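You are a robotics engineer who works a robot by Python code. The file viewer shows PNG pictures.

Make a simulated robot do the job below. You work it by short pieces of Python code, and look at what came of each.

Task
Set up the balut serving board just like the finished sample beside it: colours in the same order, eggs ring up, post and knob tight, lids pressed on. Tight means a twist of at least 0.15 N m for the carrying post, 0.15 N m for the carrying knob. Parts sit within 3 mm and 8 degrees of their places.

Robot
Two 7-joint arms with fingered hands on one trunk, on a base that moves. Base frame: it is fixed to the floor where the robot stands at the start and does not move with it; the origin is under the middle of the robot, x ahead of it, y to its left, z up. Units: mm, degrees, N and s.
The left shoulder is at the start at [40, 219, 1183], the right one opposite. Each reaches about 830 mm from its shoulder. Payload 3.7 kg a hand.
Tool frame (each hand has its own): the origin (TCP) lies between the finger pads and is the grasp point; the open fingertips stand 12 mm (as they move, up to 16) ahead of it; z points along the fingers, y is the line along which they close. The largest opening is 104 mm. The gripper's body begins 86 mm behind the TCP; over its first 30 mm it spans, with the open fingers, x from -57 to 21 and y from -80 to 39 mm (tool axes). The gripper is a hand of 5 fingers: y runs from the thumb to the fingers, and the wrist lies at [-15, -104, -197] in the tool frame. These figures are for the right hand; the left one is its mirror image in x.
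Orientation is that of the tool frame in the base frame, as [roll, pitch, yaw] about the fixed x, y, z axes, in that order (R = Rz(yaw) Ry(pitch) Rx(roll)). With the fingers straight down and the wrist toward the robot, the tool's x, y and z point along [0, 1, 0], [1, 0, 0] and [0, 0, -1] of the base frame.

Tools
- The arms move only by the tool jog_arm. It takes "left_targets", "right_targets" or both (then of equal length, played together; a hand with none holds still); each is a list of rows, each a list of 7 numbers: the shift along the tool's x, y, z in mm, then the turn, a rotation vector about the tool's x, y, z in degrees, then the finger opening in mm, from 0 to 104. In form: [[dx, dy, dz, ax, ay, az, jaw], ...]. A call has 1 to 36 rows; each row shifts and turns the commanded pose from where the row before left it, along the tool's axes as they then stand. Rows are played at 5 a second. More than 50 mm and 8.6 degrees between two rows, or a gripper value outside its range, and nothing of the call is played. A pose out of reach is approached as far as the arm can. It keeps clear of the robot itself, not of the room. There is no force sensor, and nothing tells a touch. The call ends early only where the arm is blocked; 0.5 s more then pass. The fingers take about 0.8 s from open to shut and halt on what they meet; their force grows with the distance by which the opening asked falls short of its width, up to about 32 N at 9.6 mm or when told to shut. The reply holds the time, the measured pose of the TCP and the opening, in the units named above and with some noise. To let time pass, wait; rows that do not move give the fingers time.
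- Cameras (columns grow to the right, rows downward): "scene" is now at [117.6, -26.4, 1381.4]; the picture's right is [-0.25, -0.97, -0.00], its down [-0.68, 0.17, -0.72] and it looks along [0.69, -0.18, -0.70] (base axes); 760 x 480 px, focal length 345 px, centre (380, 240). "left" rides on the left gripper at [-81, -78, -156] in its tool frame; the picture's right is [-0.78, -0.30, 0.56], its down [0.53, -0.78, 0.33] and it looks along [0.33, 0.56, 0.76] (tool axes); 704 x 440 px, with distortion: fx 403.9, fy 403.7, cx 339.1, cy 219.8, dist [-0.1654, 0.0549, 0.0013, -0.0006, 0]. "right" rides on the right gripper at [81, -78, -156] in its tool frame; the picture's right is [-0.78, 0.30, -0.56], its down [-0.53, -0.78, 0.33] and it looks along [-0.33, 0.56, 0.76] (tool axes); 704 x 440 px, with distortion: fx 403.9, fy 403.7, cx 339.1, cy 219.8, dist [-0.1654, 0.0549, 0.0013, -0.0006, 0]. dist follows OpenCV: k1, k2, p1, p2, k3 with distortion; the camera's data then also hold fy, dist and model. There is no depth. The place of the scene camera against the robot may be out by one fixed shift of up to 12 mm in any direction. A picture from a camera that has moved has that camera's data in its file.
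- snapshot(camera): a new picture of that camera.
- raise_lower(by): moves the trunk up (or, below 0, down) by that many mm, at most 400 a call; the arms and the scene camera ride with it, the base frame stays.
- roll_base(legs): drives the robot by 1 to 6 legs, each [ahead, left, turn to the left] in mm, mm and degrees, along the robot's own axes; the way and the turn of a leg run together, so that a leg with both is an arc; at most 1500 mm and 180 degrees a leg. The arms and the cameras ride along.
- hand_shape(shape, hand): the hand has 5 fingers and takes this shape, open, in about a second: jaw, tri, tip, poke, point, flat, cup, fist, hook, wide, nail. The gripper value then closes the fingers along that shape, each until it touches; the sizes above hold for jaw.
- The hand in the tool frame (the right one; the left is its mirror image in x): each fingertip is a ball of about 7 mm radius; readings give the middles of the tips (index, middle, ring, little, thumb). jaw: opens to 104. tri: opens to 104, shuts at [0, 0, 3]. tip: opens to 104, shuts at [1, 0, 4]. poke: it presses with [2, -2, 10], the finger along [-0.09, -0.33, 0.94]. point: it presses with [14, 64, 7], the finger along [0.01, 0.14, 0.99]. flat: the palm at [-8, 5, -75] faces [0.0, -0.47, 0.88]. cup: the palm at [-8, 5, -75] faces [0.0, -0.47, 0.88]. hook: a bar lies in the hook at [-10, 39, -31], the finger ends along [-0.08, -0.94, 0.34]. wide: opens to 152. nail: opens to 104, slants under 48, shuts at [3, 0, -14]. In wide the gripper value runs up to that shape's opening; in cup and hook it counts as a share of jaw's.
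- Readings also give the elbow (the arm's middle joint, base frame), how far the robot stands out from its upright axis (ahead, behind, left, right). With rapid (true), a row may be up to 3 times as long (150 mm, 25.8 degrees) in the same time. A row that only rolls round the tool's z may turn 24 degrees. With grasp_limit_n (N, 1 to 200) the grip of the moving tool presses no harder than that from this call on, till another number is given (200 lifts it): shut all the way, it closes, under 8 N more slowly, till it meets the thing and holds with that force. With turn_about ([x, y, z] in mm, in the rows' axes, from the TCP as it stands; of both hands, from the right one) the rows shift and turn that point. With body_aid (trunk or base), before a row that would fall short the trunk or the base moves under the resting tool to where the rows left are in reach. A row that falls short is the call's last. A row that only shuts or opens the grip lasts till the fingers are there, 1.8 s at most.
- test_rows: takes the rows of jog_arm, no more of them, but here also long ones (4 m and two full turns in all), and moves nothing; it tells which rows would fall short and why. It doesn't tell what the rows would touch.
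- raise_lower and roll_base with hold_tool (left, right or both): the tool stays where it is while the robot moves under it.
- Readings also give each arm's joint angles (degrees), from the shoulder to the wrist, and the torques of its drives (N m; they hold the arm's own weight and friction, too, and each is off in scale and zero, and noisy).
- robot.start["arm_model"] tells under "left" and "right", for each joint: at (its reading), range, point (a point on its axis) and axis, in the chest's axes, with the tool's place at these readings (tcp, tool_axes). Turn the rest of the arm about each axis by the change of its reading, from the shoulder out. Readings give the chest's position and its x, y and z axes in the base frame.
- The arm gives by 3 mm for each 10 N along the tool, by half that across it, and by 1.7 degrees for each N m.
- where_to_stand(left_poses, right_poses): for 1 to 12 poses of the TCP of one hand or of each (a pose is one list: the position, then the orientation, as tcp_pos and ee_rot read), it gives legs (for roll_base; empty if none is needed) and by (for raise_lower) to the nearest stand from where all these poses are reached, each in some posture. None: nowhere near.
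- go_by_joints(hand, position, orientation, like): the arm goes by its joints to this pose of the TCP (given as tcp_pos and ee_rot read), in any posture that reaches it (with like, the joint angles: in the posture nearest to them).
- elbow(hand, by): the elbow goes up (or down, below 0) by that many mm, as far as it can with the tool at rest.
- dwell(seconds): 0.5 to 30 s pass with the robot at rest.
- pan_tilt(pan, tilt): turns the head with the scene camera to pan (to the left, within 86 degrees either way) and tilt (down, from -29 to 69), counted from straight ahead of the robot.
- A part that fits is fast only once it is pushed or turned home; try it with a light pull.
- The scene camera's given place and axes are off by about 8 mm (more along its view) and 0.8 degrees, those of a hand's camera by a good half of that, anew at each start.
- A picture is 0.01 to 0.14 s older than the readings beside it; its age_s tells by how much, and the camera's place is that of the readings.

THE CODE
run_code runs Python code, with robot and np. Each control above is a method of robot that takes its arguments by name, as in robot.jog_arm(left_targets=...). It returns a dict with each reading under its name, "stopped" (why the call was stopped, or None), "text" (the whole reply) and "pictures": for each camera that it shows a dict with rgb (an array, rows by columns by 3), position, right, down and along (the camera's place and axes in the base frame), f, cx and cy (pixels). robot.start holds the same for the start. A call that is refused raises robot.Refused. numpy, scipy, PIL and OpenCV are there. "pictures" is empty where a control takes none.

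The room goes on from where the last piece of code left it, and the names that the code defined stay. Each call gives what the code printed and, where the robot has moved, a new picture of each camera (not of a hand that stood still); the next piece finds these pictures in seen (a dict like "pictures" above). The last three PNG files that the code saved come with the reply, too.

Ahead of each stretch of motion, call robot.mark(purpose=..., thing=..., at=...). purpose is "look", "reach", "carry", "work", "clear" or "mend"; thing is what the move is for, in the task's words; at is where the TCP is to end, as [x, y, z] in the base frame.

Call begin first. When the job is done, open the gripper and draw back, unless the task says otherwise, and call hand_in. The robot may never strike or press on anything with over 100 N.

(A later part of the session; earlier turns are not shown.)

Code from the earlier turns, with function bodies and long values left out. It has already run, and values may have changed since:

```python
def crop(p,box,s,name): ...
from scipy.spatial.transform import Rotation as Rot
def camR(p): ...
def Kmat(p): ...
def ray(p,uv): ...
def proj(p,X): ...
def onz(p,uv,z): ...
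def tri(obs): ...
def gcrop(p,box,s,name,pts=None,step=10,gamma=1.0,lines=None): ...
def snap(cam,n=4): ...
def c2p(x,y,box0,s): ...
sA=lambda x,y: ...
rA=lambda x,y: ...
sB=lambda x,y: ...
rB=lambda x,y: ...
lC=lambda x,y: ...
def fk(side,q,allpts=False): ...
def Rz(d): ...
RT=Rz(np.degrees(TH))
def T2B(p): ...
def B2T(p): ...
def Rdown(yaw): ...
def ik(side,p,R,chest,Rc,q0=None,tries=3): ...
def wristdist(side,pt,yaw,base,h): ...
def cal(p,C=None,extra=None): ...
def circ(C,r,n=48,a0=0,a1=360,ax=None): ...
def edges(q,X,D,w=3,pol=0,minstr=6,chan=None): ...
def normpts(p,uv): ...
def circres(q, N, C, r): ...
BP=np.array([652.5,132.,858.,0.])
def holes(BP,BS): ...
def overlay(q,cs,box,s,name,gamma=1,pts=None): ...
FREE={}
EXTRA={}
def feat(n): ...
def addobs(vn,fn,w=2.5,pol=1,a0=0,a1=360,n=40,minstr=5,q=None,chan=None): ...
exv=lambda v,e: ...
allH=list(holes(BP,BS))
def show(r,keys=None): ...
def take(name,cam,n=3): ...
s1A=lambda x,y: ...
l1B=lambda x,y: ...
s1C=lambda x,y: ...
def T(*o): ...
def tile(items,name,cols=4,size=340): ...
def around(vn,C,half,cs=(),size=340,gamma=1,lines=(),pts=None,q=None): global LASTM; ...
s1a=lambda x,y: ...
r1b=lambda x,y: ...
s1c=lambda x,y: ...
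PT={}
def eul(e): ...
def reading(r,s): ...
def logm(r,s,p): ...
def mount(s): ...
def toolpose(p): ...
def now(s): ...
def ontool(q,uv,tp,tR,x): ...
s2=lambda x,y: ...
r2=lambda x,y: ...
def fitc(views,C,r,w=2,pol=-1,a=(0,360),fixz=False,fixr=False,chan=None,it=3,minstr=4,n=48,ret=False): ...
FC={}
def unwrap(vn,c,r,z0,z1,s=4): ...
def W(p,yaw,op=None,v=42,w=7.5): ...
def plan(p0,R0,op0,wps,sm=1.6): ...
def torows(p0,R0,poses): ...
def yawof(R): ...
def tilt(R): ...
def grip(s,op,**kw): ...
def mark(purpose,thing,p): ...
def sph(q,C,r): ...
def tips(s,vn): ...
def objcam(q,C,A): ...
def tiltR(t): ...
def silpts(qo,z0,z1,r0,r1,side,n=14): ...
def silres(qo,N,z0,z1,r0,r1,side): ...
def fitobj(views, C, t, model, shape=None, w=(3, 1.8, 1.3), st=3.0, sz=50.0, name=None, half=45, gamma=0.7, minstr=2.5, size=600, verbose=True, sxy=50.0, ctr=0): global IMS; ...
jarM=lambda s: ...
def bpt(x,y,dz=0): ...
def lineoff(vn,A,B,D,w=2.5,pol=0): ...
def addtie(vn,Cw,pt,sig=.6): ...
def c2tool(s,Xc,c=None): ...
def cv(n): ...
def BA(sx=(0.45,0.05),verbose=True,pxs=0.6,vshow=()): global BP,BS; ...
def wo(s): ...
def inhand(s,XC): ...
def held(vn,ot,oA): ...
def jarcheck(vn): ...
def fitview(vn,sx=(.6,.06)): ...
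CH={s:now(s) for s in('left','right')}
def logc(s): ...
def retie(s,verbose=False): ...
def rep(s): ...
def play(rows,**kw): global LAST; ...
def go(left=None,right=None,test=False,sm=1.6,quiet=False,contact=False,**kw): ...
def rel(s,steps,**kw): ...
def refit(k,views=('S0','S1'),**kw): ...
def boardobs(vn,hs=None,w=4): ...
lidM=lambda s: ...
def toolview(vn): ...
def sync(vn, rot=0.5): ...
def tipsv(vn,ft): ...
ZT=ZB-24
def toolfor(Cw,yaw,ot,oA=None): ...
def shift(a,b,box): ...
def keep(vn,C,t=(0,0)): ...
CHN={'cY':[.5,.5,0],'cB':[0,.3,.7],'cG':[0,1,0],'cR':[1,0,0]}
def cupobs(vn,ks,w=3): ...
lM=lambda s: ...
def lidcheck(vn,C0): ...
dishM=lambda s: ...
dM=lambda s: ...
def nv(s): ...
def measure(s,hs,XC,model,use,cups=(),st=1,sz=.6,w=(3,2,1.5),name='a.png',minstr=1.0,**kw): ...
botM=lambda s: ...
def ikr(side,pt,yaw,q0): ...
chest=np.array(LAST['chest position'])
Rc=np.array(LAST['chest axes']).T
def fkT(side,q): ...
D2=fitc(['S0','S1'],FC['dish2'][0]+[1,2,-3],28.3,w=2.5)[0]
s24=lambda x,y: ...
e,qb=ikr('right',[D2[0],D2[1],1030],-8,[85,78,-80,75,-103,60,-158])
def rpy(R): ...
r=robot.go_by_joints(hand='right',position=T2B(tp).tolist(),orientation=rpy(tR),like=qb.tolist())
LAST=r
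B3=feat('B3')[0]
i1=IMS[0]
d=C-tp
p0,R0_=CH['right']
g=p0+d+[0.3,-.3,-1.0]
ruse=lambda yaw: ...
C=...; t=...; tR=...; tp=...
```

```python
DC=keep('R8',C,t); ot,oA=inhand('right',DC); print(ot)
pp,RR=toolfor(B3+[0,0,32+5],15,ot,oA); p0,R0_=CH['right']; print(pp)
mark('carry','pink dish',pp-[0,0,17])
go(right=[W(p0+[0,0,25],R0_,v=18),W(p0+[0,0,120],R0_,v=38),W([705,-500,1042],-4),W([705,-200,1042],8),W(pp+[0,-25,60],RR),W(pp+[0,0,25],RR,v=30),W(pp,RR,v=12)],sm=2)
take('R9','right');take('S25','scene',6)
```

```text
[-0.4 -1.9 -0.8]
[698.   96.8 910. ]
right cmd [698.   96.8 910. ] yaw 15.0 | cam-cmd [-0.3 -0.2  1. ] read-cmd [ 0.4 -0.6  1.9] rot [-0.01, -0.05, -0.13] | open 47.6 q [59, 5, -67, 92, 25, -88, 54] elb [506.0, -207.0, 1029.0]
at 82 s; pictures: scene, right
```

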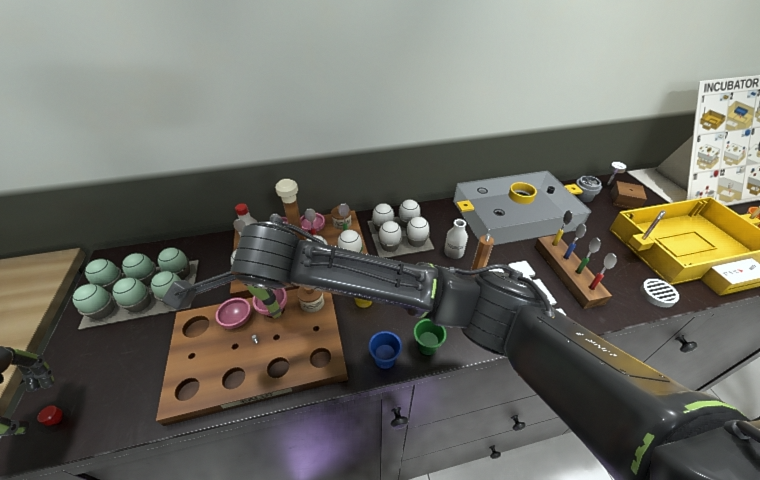

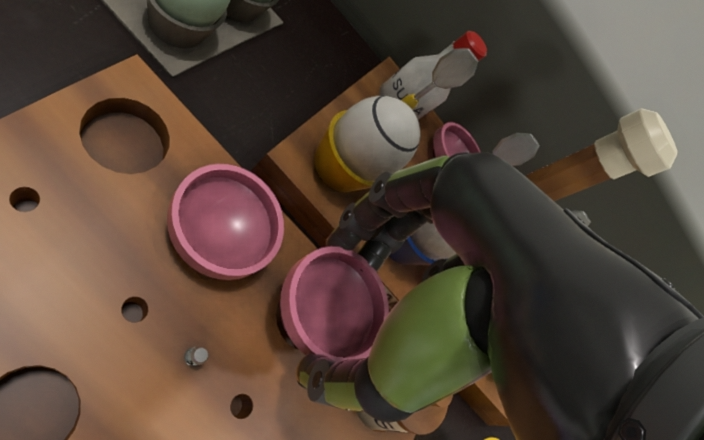

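```python
boardobs('R9',['B1','h1','h2','h3','F2']); boardobs('S25',['B1','h1','h2','h3','h4','F1','F2','F3','F4'],3)
BA(sx=(1,.06),vshow=['R0','R1','R9','L23','S25']); ZB=BP[2];ZT=ZB-24
sync('R9'); B3=feat('B3')[0]
C0,t0=held('R9',*inhand('right',DC)); print(C0,t0)
C,t,_=fitobj([(cv('R9'),ruse(15))],C0,t0,dM,st=1,sz=.8,minstr=1.0,w=(3,2,1.5),name='a.png')
foot=C-tiltR(t)@[0,0,32]; print('foot-hole',np.round(foot-B3,2)); i1=IMS[0]
Cd,td,_=fitobj([(cv('R9'),[(0,0,360),(1,0,360)])],feat('B2')[0]+[0,0,20],[0,0],dM,st=1,sz=3,minstr=1.0,w=(3,2,1.5)); print('dish1',Cd-feat('B2')[0])
tile([i1,around('R9',B3,45,[feat('B3'),(foot,16.5)],size=600,gamma=.7),around('S25',B3+[0,0,10],45,[feat('B3'),(foot,16.5),(C,28)],size=600,gamma=.7)],'a.png',3,600)
```

```text
view R9 [ 0.97  1.83 -0.12] [ 0.02 -0.02 -0.01] n 64 med 0.15
 view R9 [ 1.2   1.99 -0.7 ] [ 0.03 -0.03  0.  ] n 118 med 0.17
 view S25 [-0.18  0.1   0.21] [-0.01 -0.    0.01] n 279 med 0.15
 view S25 [-0.18  0.09  0.22] [-0.01 -0.    0.01] n 279 med 0.15
scene [-8.21 -2.44 -7.18  0.23  0.53  0.39] [1.44 1.48 1.5  0.06 0.07 0.06] woff [0. 0. 0.]
left [-0.75  6.23  2.38  0.2  -0.03  0.09] [0.4  0.41 0.39 0.05 0.04 0.06] woff [ 0.67 -0.19 -0.06]
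right [-1.6  -2.04 -1.15  0.19 -0.17  0.06] [1.61 1.6  1.84 0.09 0.09 0.07] woff [0.07 0.9  0.06]
BP [640.75 128.82 874.15  -0.16] [1.34 1.32 1.43 0.07]
BS [65.96 53.98 56.   17.11 21.6  17.12  5.65 21.59]
R0 385 med px 0.15 [-1.13 -0.7  -0.21] [-0.    0.03  0.01]
R1 120 med px 0.1 [ 0.84 -0.1  -0.07] [-0.01 -0.01 -0.02]
R9 118 med px 0.16 [ 0.56  0.99 -0.11] [ 0.02 -0.02 -0.  ]
L23 99 med px 0.14 [-0.72  0.44 -0.38] [0.01 0.02 0.01]
S25 279 med px 0.19 [-0.12  0.05  0.22] [-0.01 -0.    0.  ]
 sync [0.34 1.72 0.99] [ 0.01 -0.07 -0.14]
[697.6  97.9 911.4] [-0. -0.]
 C [696.83  97.7  911.72] lean [-0.95  1.71] shape [] sd [0.39 0.17 0.6  0.43 0.43] n 72 med 0.11
foot-hole [0.7 1.1 5.6]
 C [696.72 161.59 893.9 ] lean [-0.19  0.14] shape [] sd [0.17 0.05 0.31 0.32 0.32] n 107 med 0.09
dish1 [-0.1 -0.1 19.8]
at 82 s; pictures: a.png
```

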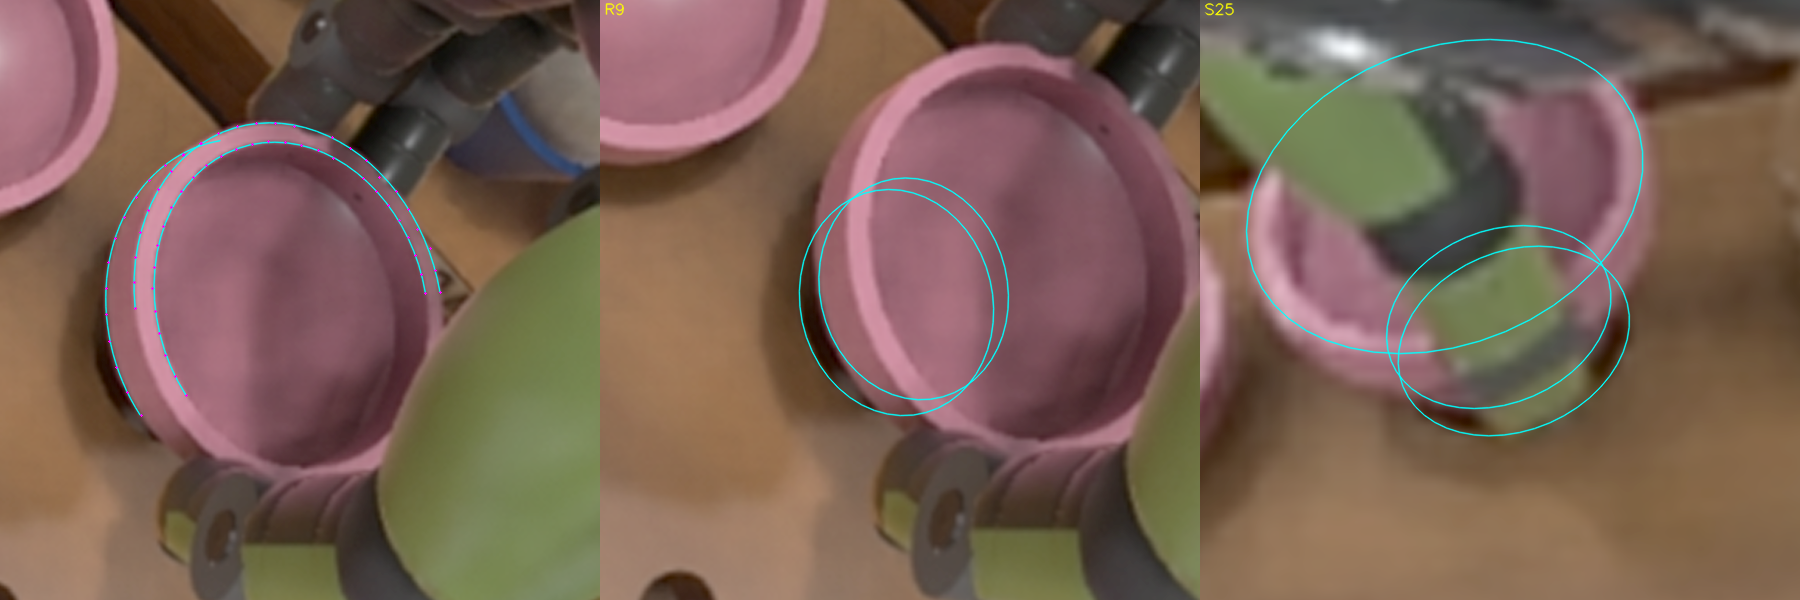

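```python
def align(s,C,t,h,target,lev=1.):
    # pose of the tool that puts the point h below C (along the part's axis) on target, upright
    p,R=CH[s]; A=tiltR(t); foot=C-A@[0,0,h]; D=tiltR(np.array(t)*lev).T
    return np.array(target)+D@(p-foot),D@R
def seat(s,C,t,XC,h,hole,hs,model,use,cups=(),depth=12,lev=1.,**kw):
    p,R=align(s,C,t,h,hole,lev)
    go(**{s:[W(p+[0,0,1.8],R,v=3.5,w=2),W(p-[0,0,4.2],R,v=3.5)]},sm=1,contact=True,quiet=True)
    vn,C,t=measure(s,hs,XC,model,use,cups,**kw); f=C-tiltR(t)@[0,0,h]-hole; print('foot-hole',np.round(f,2))
    if f[2]<-2.2:
        rel(s,[([0,0,-depth-f[2]-1.3],None,None,5)],sm=1,contact=True)
        vn,C,t=measure(s,hs,XC,model,use,cups,**kw); f=C-tiltR(t)@[0,0,h]-hole; print('foot-hole',np.round(f,2))
    else: print('NOT IN')
    return vn,C,t,f
DC=keep('R9',C,t)
vn,C,t,f=seat('right',C,t,DC,32,B3,['B1','h1','h2','h3','F2'],dM,ruse(15))
```

```text
view R103 [ 0.67 -1.71  0.19] [-0.04 -0.01  0.04] n 118 med 0.16
 C [695.9   95.31 901.8 ] lean [ 0.41 -0.2 ] shape [] sd [0.32 0.13 0.5  0.39 0.41] n 73 med 0.11
 moved in hand [-0.3  0.3 -0.2] [ 0.4 -0.4]  tool-cmd [-0.4 -0.6  0.1]
foot-hole [-1.  -0.3 -4.3]
right cmd [698.2  96.6 892.2] yaw 14.9 | cam-cmd [-0.2 -1.5  1.4] read-cmd [-0.3 -1.9  1.9] rot [-0.03, -0.02, -0.09] | open 47.1 q [57, 6, -66, 91, 25, -86, 54] elb [498.0, -211.0, 1019.0]
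 view R104 [-0.17 -0.33  0.02] [-0.02 -0.    0.06] n 117 med 0.17
 C [696.43  94.95 894.29] lean [0.2  0.15] shape [] sd [0.32 0.13 0.5  0.39 0.43] n 72 med 0.10
 moved in hand [-0.   0.2 -0.2] [0.2 0.1]  tool-cmd [-0.2 -0.9  1.5]
foot-hole [ -0.3  -0.8 -11.9]
at 84 s; pictures: scene, right, a.png
```

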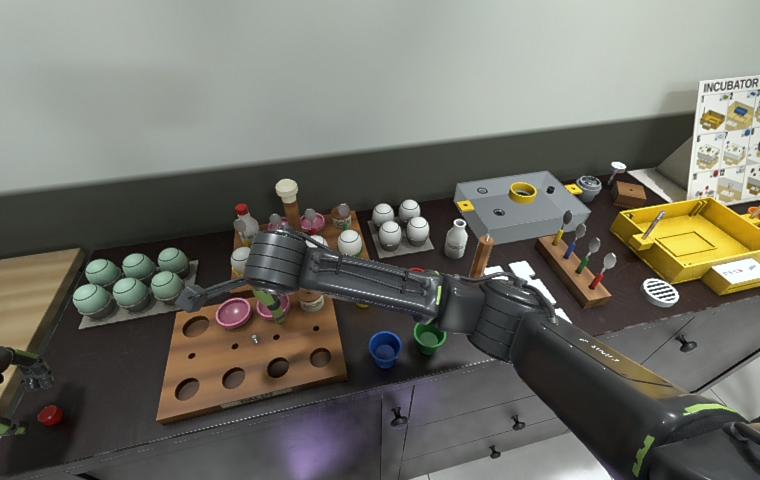

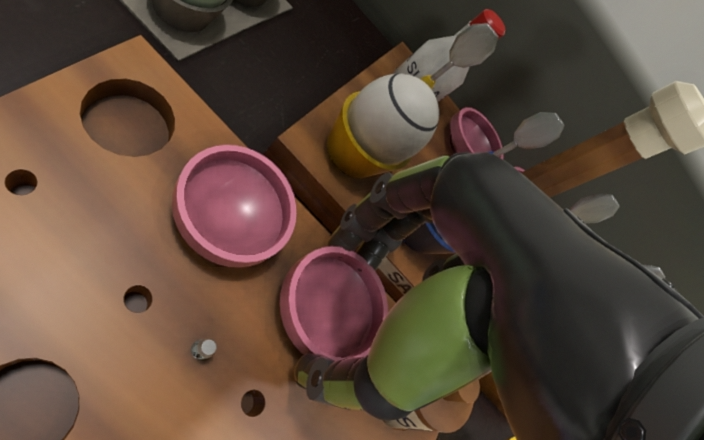

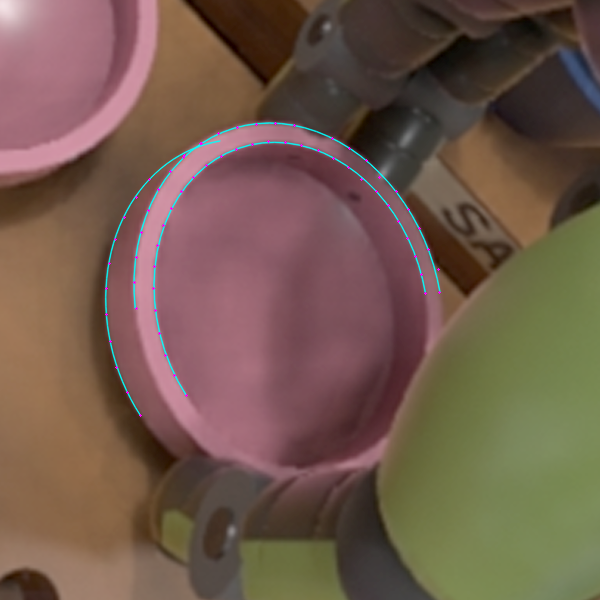

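```python
def release(s,thing,op,up=30):
    p0,R0_=CH[s]; mark('clear',thing,p0+[0,0,up])
    go(**{s:[W(p0+[0,0,.5],R0_,op),W(p0+[0,0,up],R0_,op,v=22)]},quiet=True,sm=1)
def armclear(side,obst):
    q=LAST[side+'_joint angles']; global chest,Rc
    chest=np.array(LAST['chest position']);Rc=np.array(LAST['chest axes']).T
    p,R,pts=fkT(side,q); L=np.linspace(pts[3],pts[5],30)
    print(' forearm axis to',{k:int(np.min(np.linalg.norm(L-np.array(o),axis=1))) for k,o in obst.items()})
release('right','pink dish',68)
Bo=np.array([773.2,-285.,ZT+81])
mark('reach','vinegar bottle',[Bo[0],Bo[1],ZT+44])
go(right=[W([705,60,960],15,66),W([722,-50,995],16,64),W([765,-200,1000],19,62),W(Bo+[0,-0,45],20,62,v=34),W(Bo+[0,0,22],20,62,v=20)])
armclear('right',{'post':PT['post stud']})
take('R10','right')
botM=lambda s:[('c',0,s[0],-1),('c',0,s[1],1),('c',-s[3],s[2],0),('s',-s[3],-s[4],s[2],s[2],1,0),('s',-s[3],-s[4],s[2],s[2],-1,0)]
for v in('R4','R10'): cupobs(v,['cR'],5); cupobs(v,['cR'],2); fitview(v,(1,.06))
C,t,BOS=fitobj([(cv('R10'),[(0,0,360),(1,0,360),(2,90,200),(3,),(4,)]),(cv('R4'),[(0,0,360),(1,0,360),(2,90,200),(3,),(4,)]),(cv('R1'),[(0,0,360),(1,0,360),(2,90,170),(3,),(4,)]),(cv('S1'),[(0,0,360),(2,80,220),(3,),(4,)])],Bo,[0,0],botM,[12,8.5,21,81,38],st=.01,name='a.png',half=55,minstr=1.5,size=500,ctr=-40,w=(4,2.5,1.5))
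print(C[2]-ZT,toolview('R10')[0]-CH['right'][0])
```

```text
right cmd [ 773.2 -285.   953.1] yaw 20.0 | cam-cmd [-0.6 -2.  -1.5] read-cmd [ 0.7 -1.8 -0.6] rot [-0.09, 0.06, 0.02] | open 63.4 q [53, 49, -40, 87, 63, -71, 3] elb [413.0, -431.0, 1068.0]
 forearm axis to {'post': 173}
Traceback (most recent call last):
  File "code63", line 17, in <module>
    for v in('R4','R10'): cupobs(v,['cR'],5); cupobs(v,['cR'],2); fitview(v,(1,.06))
                                                                  ~~~~~~~^^^^^^^^^^^
  File "code27", line 25, in fitview
    s=least_squares(f,EXTRA.get(vn,np.zeros(6)),diff_step=None); EXTRA[vn]=s.x
  File "code27", line 23, in f
    EXTRA[vn]=x; q=cv(vn); e=np.concatenate([circres(q,OBS[k],*H[k]) for k in keys])/.6
                             ~~~~~~~~~~~~~~^^^^^^^^^^^^^^^^^^^^^^^^^^^^^^^^^^^^^^^^^
ValueError: need at least one array to concatenate
at 89 s; pictures: scene, right
```

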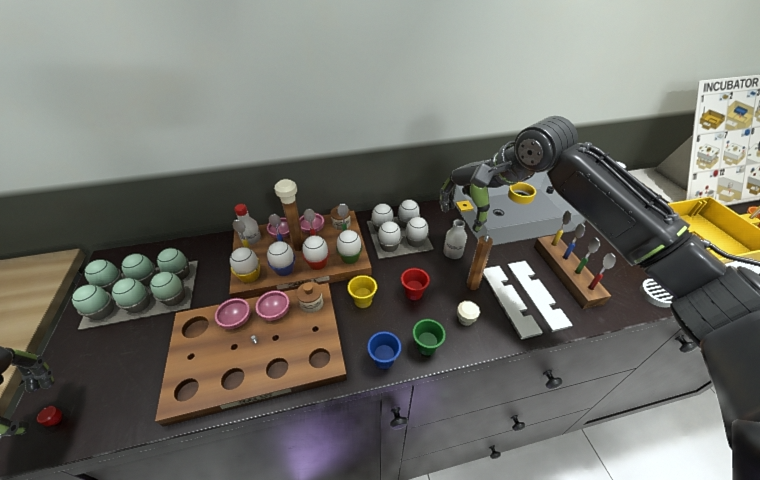

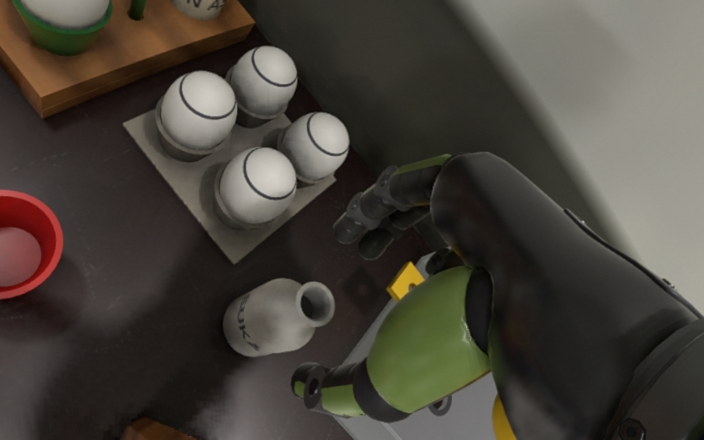

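```python
EXTRA.pop('R4',None)
print(addobs('R10','cR',5,0),addobs('R4','cR',5,0))
tile([around(v,FREE['cR'][:3],45,[feat('cR')],size=400) for v in('R4','R10')],'b.png',2,400)
C,t,BOS=fitobj([(cv('R1'),[(0,0,360),(1,0,360),(2,90,170),(3,),(4,)]),(cv('R0'),[(0,0,360),(1,0,360),(2,90,170),(3,)]),(cv('S1'),[(0,0,360),(2,80,220),(3,),(4,)])],Bo,[0,0],botM,[12,8.5,21,81,38],st=.01,half=55,minstr=1.5,size=500,ctr=-40,w=(3,2,1.5))
buse=[(0,0,360),(1,0,360),(2,90,200),(3,),(4,)]
C,t,BOS=fitobj([(cv('R10'),buse)],Bo,[0,0],botM,[12,8.5,21,81,38],st=.01,sz=.01,name='a.png',half=55,minstr=1.5,size=800,ctr=-40,w=(6,4,2.5,1.5))
print(C[2]-ZT,toolview('R10')[0]-CH['right'][0])
```

```text
16 11
 C [ 772.17 -284.46  931.71] lean [0. 0.] shape [12.13  8.19 21.21 82.5  38.  ] sd [0.33 0.11 0.39 0.01 0.01 0.09 0.1  0.13 0.42 5.  ] n 367 med 0.13
 C [ 772.4  -283.31  931.15] lean [0. 0.] shape [11.58  8.83 21.11 83.65 38.  ] sd [0.05 0.04 0.01 0.01 0.01 0.05 0.05 0.08 0.47 5.  ] n 152 med 0.09
81.00000496987207 [-0.5 -1.1 -1.4]
at 89 s; pictures: b.png, a.png
```

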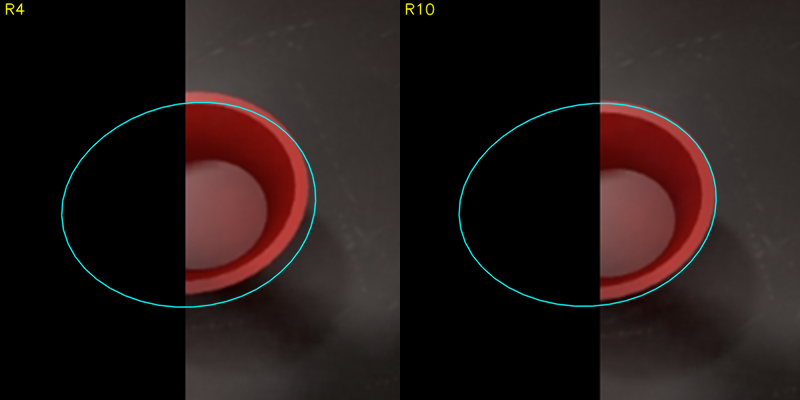

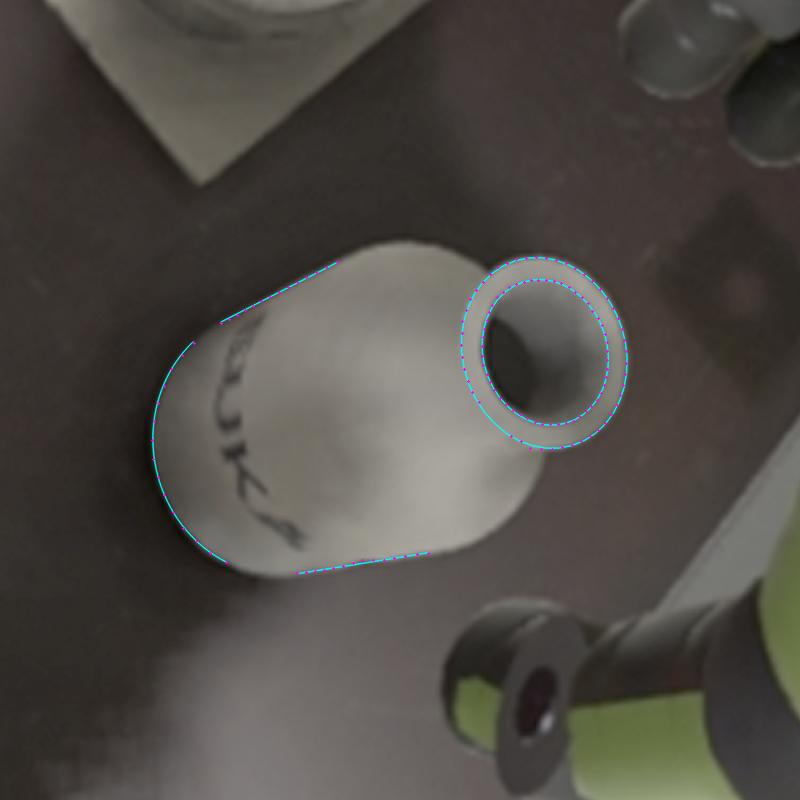

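```python
BOS=[11.55,8.8,21.05,83,38]; bM=lambda s:botM(BOS)
dR=np.array([C[0],C[1],849.6+44])-toolview('R10')[0]; print(dR)
take('L25','left',5); boardobs('L25',['h1'],5); print(toolview('L25')[0]-CH['left'][0])
capM=lambda s:[('c',0,s[0],0),('c',-s[2],s[1],0),('c',-s[3],s[1],0),('s',-s[3],-s[2],s[1],s[1],1,0),('s',-s[3],-s[2],s[1],s[1],-1,0),('c',-s[5],s[4],0)]
Cp=FC['cap'][0]
tile([around('L25',Cp-[0,0,8],25,size=600,gamma=.5),around('L22',Cp-[0,0,8],25,size=600,gamma=.5),around('S21',Cp-[0,0,8],25,size=600,gamma=.5),around('S0',Cp-[0,0,8],25,size=600,gamma=.5),around('L10',Cp-[0,0,8],25,size=600,gamma=.5),around('R104',[899,139,950],25,size=600,gamma=.6)],'a.png',3,600)
```

```text
[ -0.3   2.8 -58.2]
 view L25 [-0.29  0.33 -0.34] [0.01 0.   0.  ] n 20 med 0.06
 view L25 [-0.26  0.3  -0.4 ] [0.01 0.   0.  ] n 20 med 0.05
[ 1.5 -0.5  0.6]
at 89 s; pictures: a.png
```

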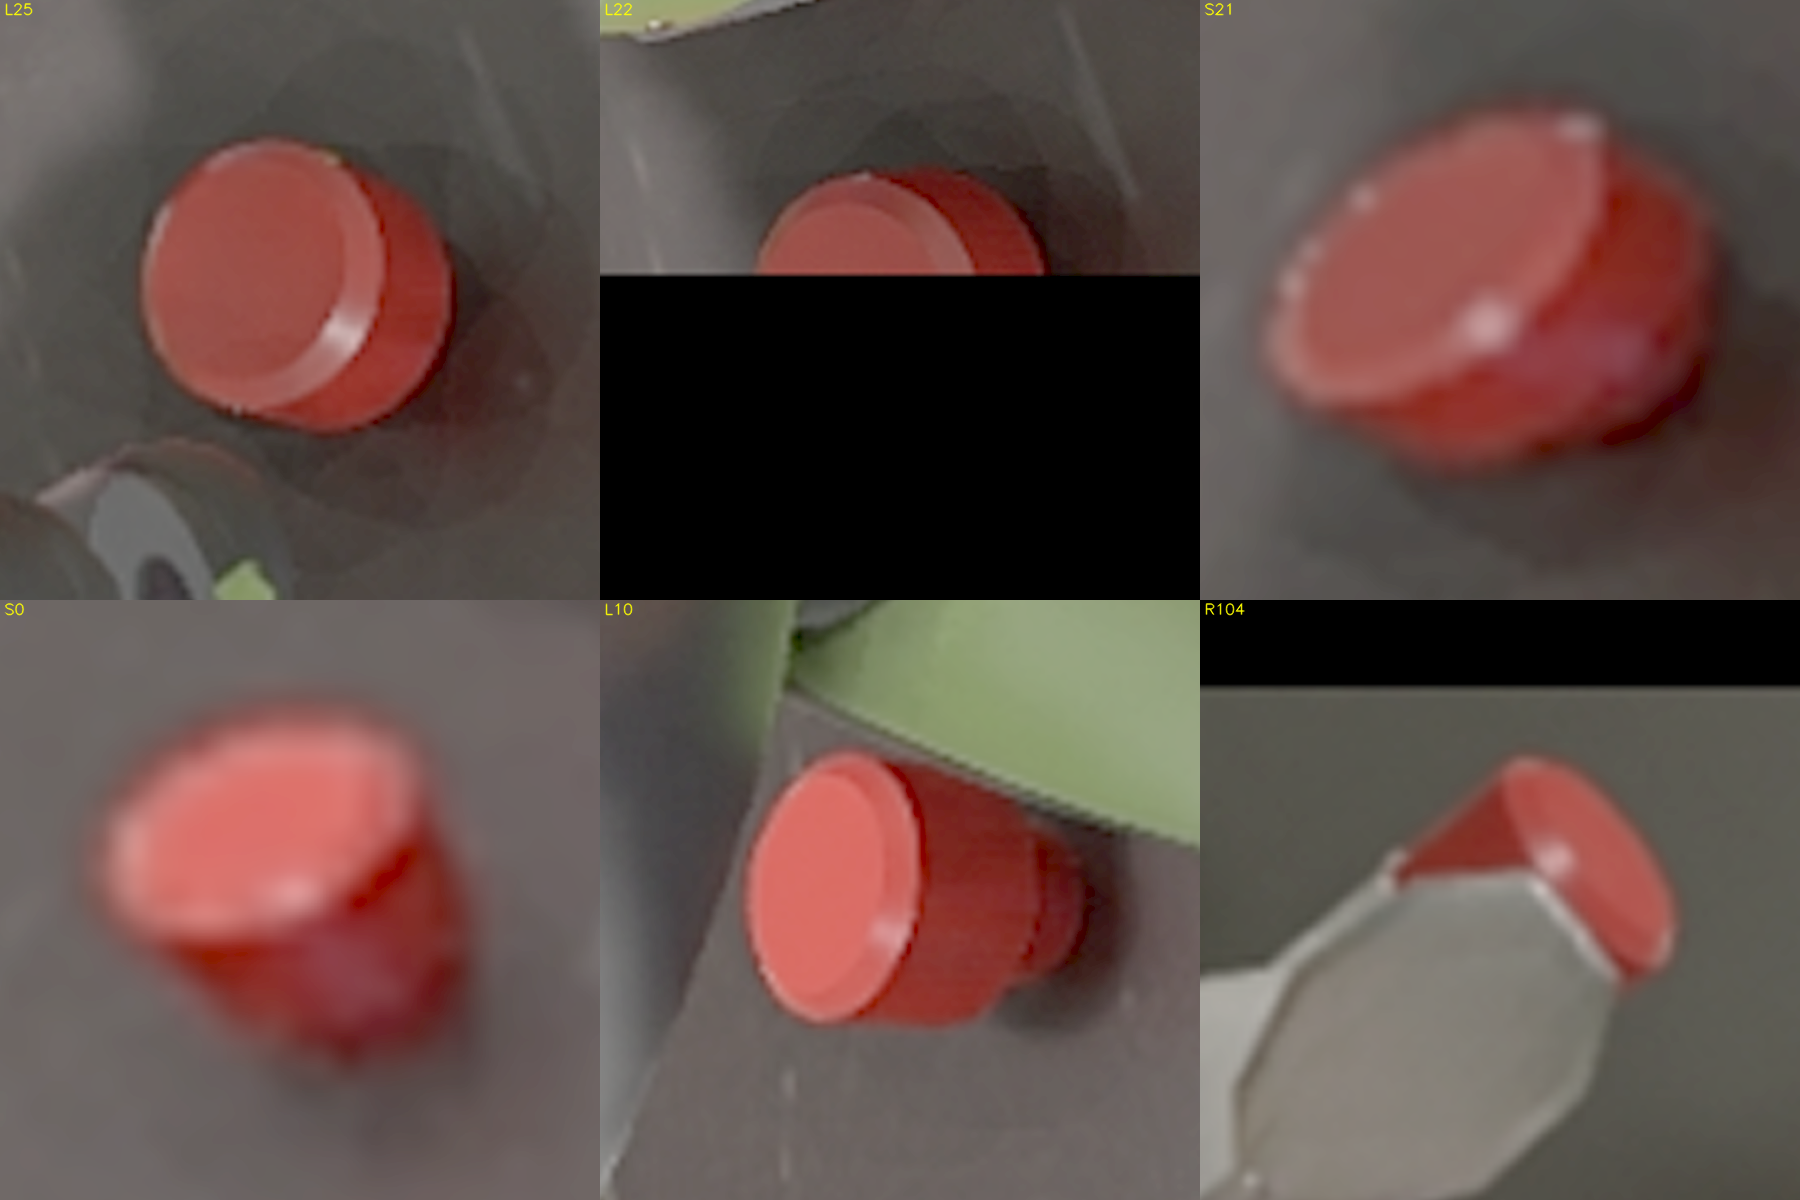

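```python
C,t,CS=fitobj([(cv('L25'),[(0,120,330),(1,0,360),(2,150,300),(3,),(4,)]),(cv('L10'),[(0,170,330),(1,0,360),(2,180,300),(3,),(4,),(5,190,300)])],Cp+[0,0,1.5],[0,0],capM,[9,11,1.6,14,8.3,22],st=.01,name='a.png',half=22,minstr=1.5,size=700,ctr=-8,w=(2.5,2,1.3,1.2),gamma=.5)
print(C[2]-ZT)
```

```text
C [602.49 416.82 872.08] lean [-0. -0.] shape [ 8.92 11.04  1.84 14.97  6.65 24.22] sd [0.06 0.08 0.17 0.01 0.01 0.09 0.04 0.17 0.21 0.63 0.73] n 266 med 0.18
21.92909018657849
at 89 s; pictures: a.png
```

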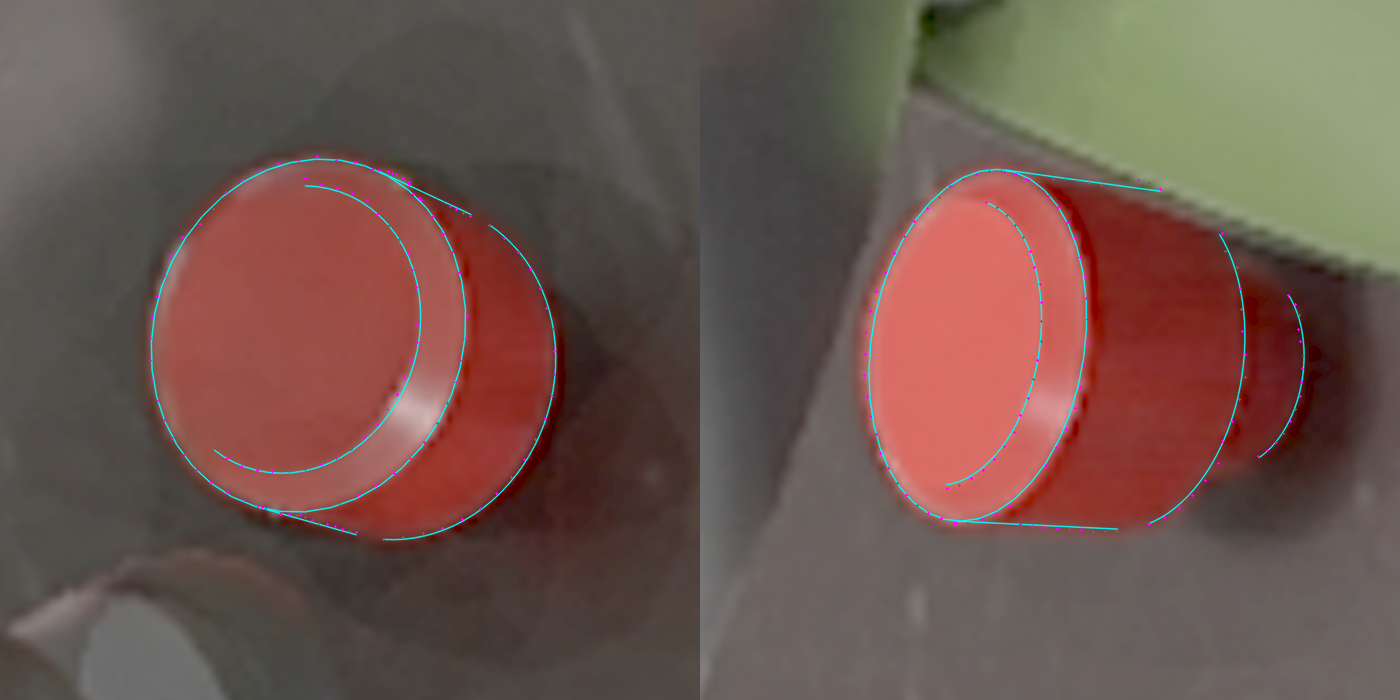

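```python
CS=[8.95,11.05,1.9,14.5,8,22]; cM=lambda s:capM(CS); CAP=C.copy()
dL=CAP+[0,0,-4.2]-toolview('L25')[0]; print(dL)
pl,Rl=CH['left']; pr,Rr=CH['right']; gl=pl+dL+[0,0,-.6]; gr=pr+dR+[0,0,-.6]
mark('reach','vinegar bottle',gr)
go(left=[W(gl+[0,0,14],Rl,38,v=12),W(gl,Rl,38,v=6)],right=[W(gr+[0,0,35],Rr,60,v=16),W(gr+[0,0,12],Rr,58,v=20),W(gr,Rr,58,v=9)],sm=1.2)
r=play({'left':[[0]*6+[9]],'right':[[0]*6+[30]]},grasp_limit_n=12)
LAST=robot.dwell(seconds=0.5)
for s in('left','right'): print(s,LAST[s+'_opening'],[LAST[s+'_fingertips'][i] for i in(0,1,4)])
take('L26','left');take('R11','right')
tp,tR=toolview('L26'); cuse=lambda y:[(0,y+200,y+330),(1,y+200,y+420),(2,y+220,y+300)]
Cc,tc,_=fitobj([(cv('L26'),cuse(0))],tp+[0,0,4.2],[0,0],cM,st=3,sz=1.5,half=25,minstr=1.5,ctr=-8,w=(5,3,1.5),gamma=.5); i1=IMS[0]; print(tR.T@(Cc-tp))
tp,tR=toolview('R11')
Cb,tb,_=fitobj([(cv('R11'),[(0,20,200),(2,90,170),(3,),(4,)])],tp+[0,0,39],[0,0],bM,st=2,sz=1.5,half=55,minstr=1.5,ctr=-40,w=(5,3,1.5),gamma=.6); print(tR.T@(Cb-tp))
tile([i1,IMS[0]],'a.png',2,700)
```

```text
[ -0.8  -0.  -39.3]
left cmd [601.  417.3 866.6] yaw 0.0 | cam-cmd [ 0.4 -1.4 -0.3] read-cmd [-0.4  0.4  1. ] rot [-0.11, 0.18, -0.1] | open 37.8 q [68, 89, -92, 118, -131, 40, -131] elb [251.0, 554.0, 1174.0]
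right cmd [ 772.9 -282.2  894.4] yaw 20.0 | cam-cmd [ 1.  -0.  -0.9] read-cmd [ 0.9 -0.8 -0.5] rot [0.01, 0.01, -0.06] | open 57.8 q [47, 48, -41, 85, 60, -64, 2] elb [404.0, -426.0, 1045.0]
left 16.5 [[-9.4, 15.4, 4.3], [8.1, 14.8, 2.0], [0.8, -15.3, 2.1]]
right 35.7 [[7.6, 24.4, 3.9], [-8.5, 24.4, 4.4], [0.4, -25.0, 2.4]]
 C [604.35 415.65 871.48] lean [2.83 0.18] shape [] sd [0.72 0.56 1.27 0.93 0.62] n 60 med 0.15
[-0.2  2.3 -5. ]
 C [ 775.14 -281.08  933.26] lean [0.26 0.62] shape [] sd [0.78 0.32 0.79 0.38 0.19] n 45 med 0.09
[  0.1   1.3 -39.5]
at 92 s; pictures: scene, right, left, a.png
```

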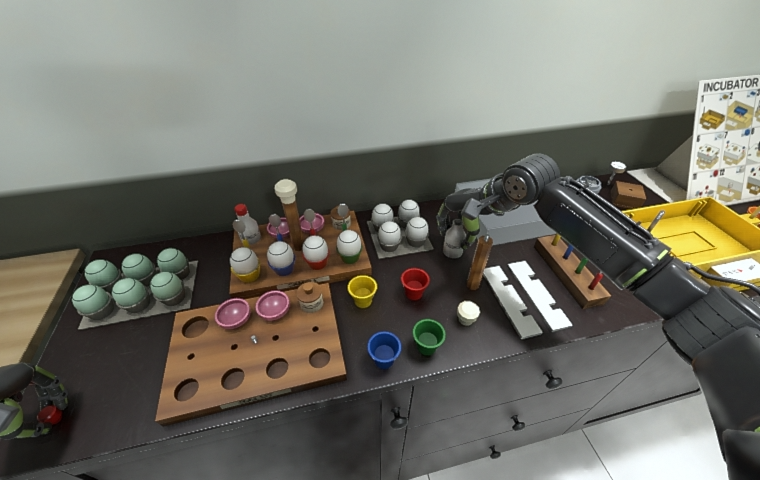

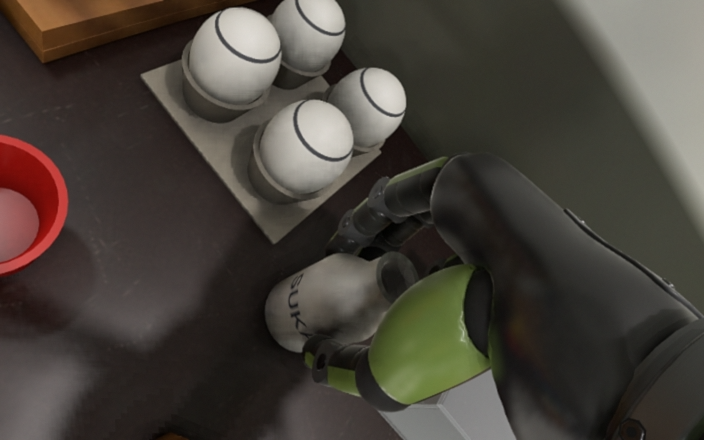

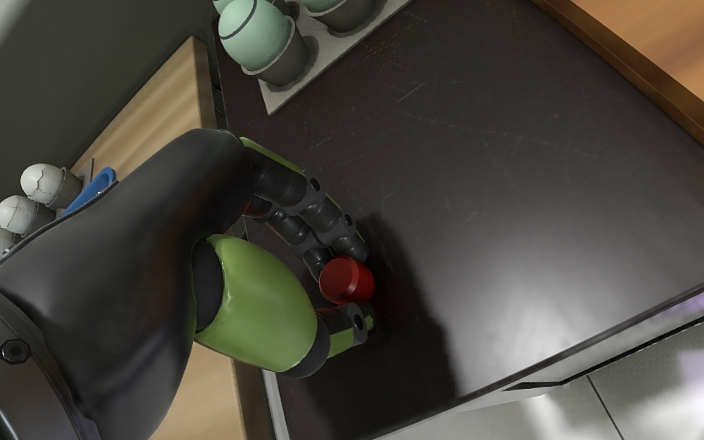

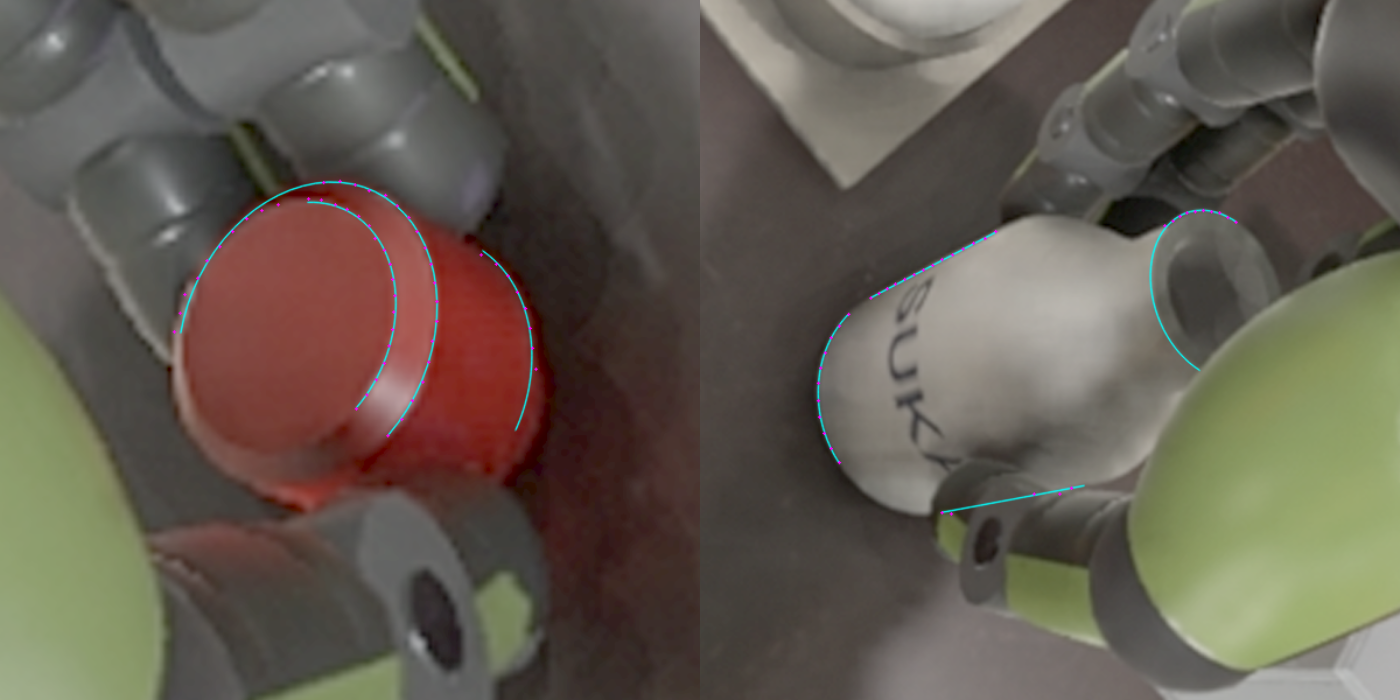

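```python
BC=keep('R11',Cb,tb); ot,oA=inhand('right',BC); B1=feat('B1')[0]
pp,RR=toolfor(B1+[0,0,83+5],51,ot,None); p0,R0_=CH['right']; print(pp)
wr=[W(p0+[0,0,25],R0_,v=18),W(p0+[-2,2,85],R0_,v=34),W([760,-200,992],26),W([712,-60,995],36),W(pp+[0,-30,62],RR),W(pp+[0,0,30],RR,v=28),W(pp,RR,v=12)]
go(right=wr,test=True,sm=2)
mark('carry','vinegar bottle',pp-[0,0,17])
go(right=wr,sm=2)
take('R12','right');take('S26','scene',6)
```

```text
[696.3 226.6 922.7]
21 rows every row is in reach
right fingertips at the last pose, as now bent (base frame): [[740.0, 113.0, 918.0], [751.0, 100.0, 918.0], [738.0, 68.0, 986.0], [744.0, 59.0, 991.0], [707.0, 74.0, 919.0]]
right cmd [696.3 226.6 922.7] yaw 51.0 | cam-cmd [ 1.6 -0.8  0.6] read-cmd [ 1.5 -1.  -0.4] rot [0.03, 0.07, -0.02] | open 35.4 q [78, -7, -86, 67, 61, -56, 27] elb [535.0, -141.0, 1122.0]
at 97 s; pictures: scene, right
```

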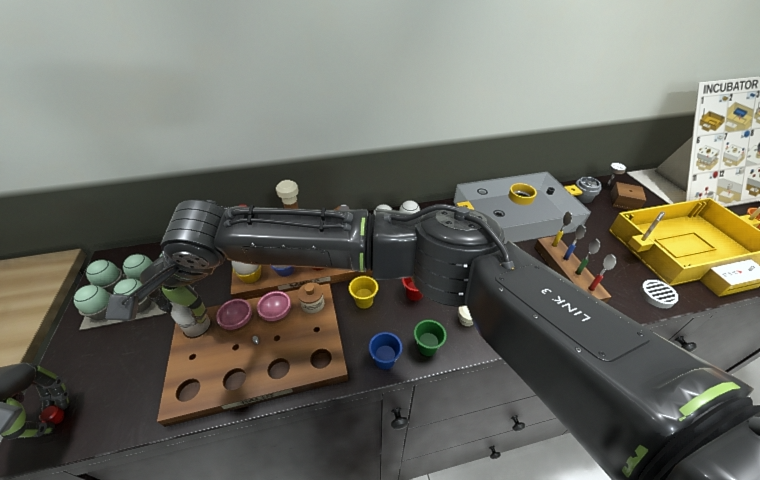

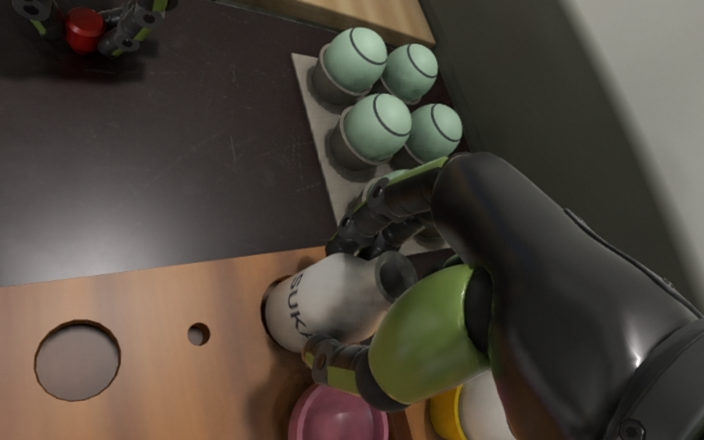

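```python
FREE['d1']=np.r_[feat('B2')[0]+[0,0,20],28.05]
for vn in('R9','R103','R104','S24','S25','S26'):
    if vn=='S26': boardobs('S26',['h1','h2','h3','h4','F1','F2','F3','F4'],3)
    addobs(vn,'d1',2,0,a0=200 if vn[0]=='R' else -80,a1=420 if vn[0]=='R' else 80)
boardobs('R12',['h1','F1']); addobs('R12','d1',3,0,a0=-20,a1=170); addobs('R12','B1',2,1,a0=100,a1=190,n=20)
BA(sx=(1,.06),vshow=['R0','R1','R9','R12','S26']); ZB=BP[2];ZT=ZB-24; B1=feat('B1')[0]
sync('R12')
buse2=[(0,50,230),(1,50,330),(2,120,215),(3,),(4,0.8,1)]
C0,t0=held('R12',*inhand('right',BC)); print(C0,t0)
C,t,_=fitobj([(cv('R12'),[(0,50,330),(1,50,330),(2,120,215),(3,),(4,0,.25)])],C0,t0,bM,st=1,sz=1,half=55,minstr=1.5,ctr=-40,w=(3,2,1.3),gamma=.6)
foot=C-tiltR(t)@[0,0,83]; print('foot-hole',np.round(foot-B1,2))
tile([IMS[0],around('R12',B1,40,[feat('B1'),(foot,21)],size=600,gamma=.7),around('S26',B1+[0,0,10],45,[feat('B1'),(foot,21)],size=600,gamma=.7)],'a.png',3,600)
```

```text
view S26 [-0.29  0.04 -0.06] [ 0.    0.   -0.01] n 231 med 0.17
 view S26 [-0.3   0.03 -0.03] [ 0.    0.   -0.01] n 231 med 0.16
 view R12 [-1.45 -0.64 -1.66] [-0.01  0.02  0.  ] n 34 med 0.15
 view R12 [-1.5  -0.69 -1.75] [-0.01  0.02  0.01] n 60 med 0.15
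scene [-8.85 -2.86 -7.14  0.18  0.53  0.4 ] [1.32 1.43 1.39 0.06 0.06 0.05] woff [0. 0. 0.]
left [-0.8   6.21  2.39  0.19 -0.02  0.11] [0.39 0.4  0.39 0.05 0.04 0.05] woff [0.74 0.47 0.02]
right [-2.22 -2.45 -1.23  0.22 -0.19  0.05] [1.32 1.21 1.59 0.07 0.07 0.06] woff [0.14 0.39 0.02]
BP [640.81 129.56 874.21  -0.17] [1.2  1.2  1.42 0.06]
BS [65.98 53.97 56.   17.11 21.6  17.12  5.65 21.59]
R0 385 med px 0.15 [-1.08 -0.57 -0.11] [ 0.01  0.03 -0.  ]
R1 120 med px 0.09 [ 0.76  0.11 -0.1 ] [-0.   -0.01 -0.02]
R9 158 med px 0.13 [0.63 1.41 0.19] [ 0.03 -0.02 -0.03]
R12 98 med px 0.14 [-0.93 -0.05 -1.67] [-0.    0.02  0.01]
S26 262 med px 0.22 [ 0.08  0.14 -0.48] [ 0.    0.02 -0.  ]
 sync [ 0.71 -0.47 -1.08] [ 0.02  0.09 -0.  ]
[697.3 227.8 960.9] [0.  0.6]
 C [696.8  228.19 960.9 ] lean [-0.47  1.22] shape [] sd [0.64 0.13 0.75 0.25 0.12] n 54 med 0.09
foot-hole [ 0.4 -1.9  3.7]
at 97 s; pictures: a.png
```

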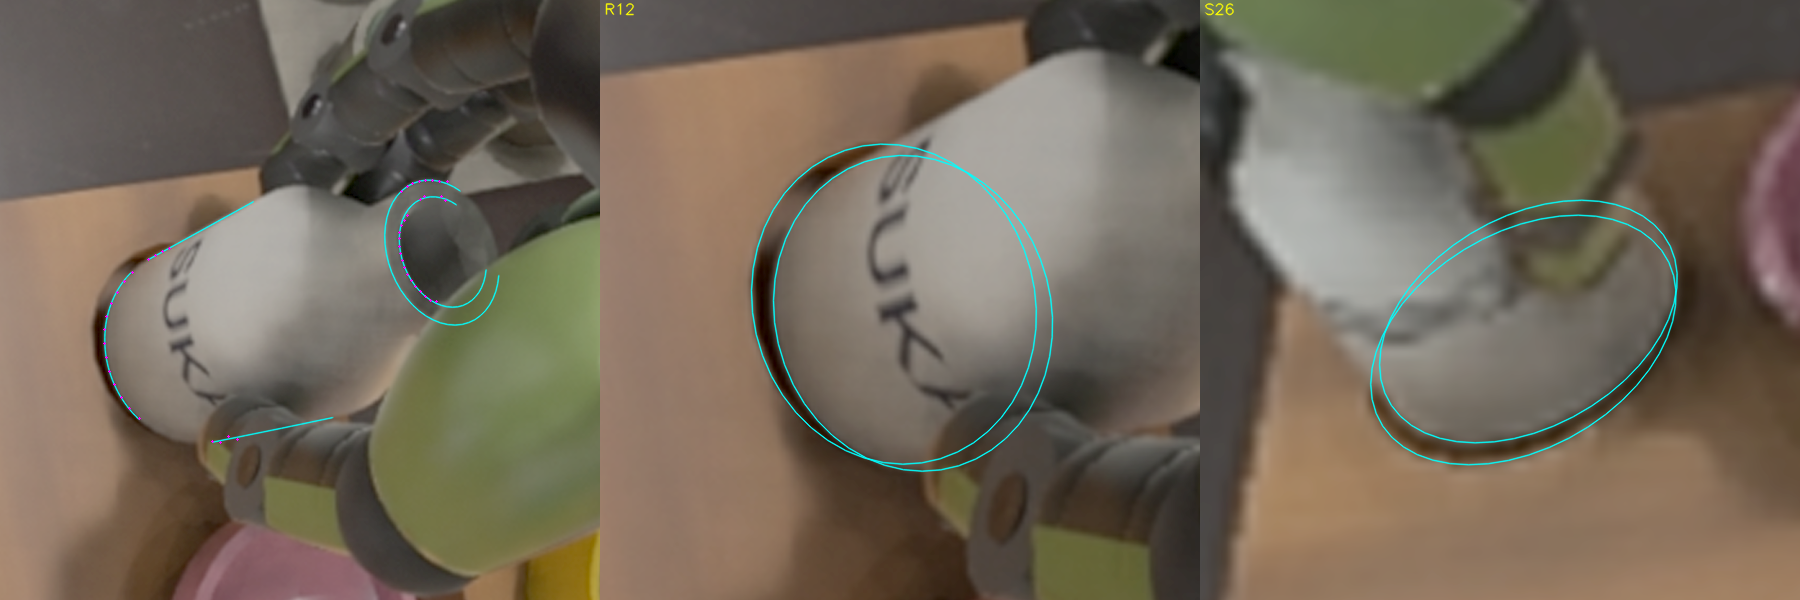

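```python
BC=keep('R12',C,t); buse2=[(0,50,330),(1,50,330),(2,120,215),(3,),(4,0,.25)]
CHN['d1']=[.6,0,.4]
def cupobs(vn,ks,w=3):
    for k in ks:
        if k=='d1': addobs(vn,'d1',w,0,a0=-20,a1=170)
        else: addobs(vn,k,w,-1,chan=CHN[k])
vn,C,t,f=seat('right',C,t,BC,83,B1,['h1','F1'],bM,[(0,50,330),(1,50,330),(3,)],cups=['d1'],lev=.8,half=55,ctr=-40,st=.7,sz=.5)
```

```text
view R105 [-0.09 -0.31 -0.47] [-0.02 -0.01  0.01] n 82 med 0.13
 C [696.94 228.97 953.3 ] lean [-0.01  1.2 ] shape [] sd [0.43 0.11 0.46 0.66 0.22] n 43 med 0.16
 moved in hand [-0.2 -0.   0.2] [0.  0.5]  tool-cmd [ 0.1 -0.   0.1]
foot-hole [-0.1 -1.1 -3.9]
right cmd [696.9 227.3 904.3] yaw 51.0 | cam-cmd [-1.4 -0.9  1.4] read-cmd [0.  0.5 0.5] rot [-0.3, 0.18, -0.06] | open 35.4 q [76, -7, -86, 66, 60, -54, 26] elb [531.0, -142.0, 1112.0]
 view R106 [1.26 0.02 0.24] [-0.04 -0.06  0.02] n 78 med 0.14
 C [697.06 228.38 945.48] lean [-0.08  0.8 ] shape [] sd [0.43 0.11 0.46 0.65 0.19] n 40 med 0.06
 moved in hand [-0.1 -0.   0.1] [-0.1  0.2]  tool-cmd [ 0.1 -0.5  1.8]
foot-hole [  0.1  -1.1 -11.7]
at 98 s; pictures: scene, right, a.png
```

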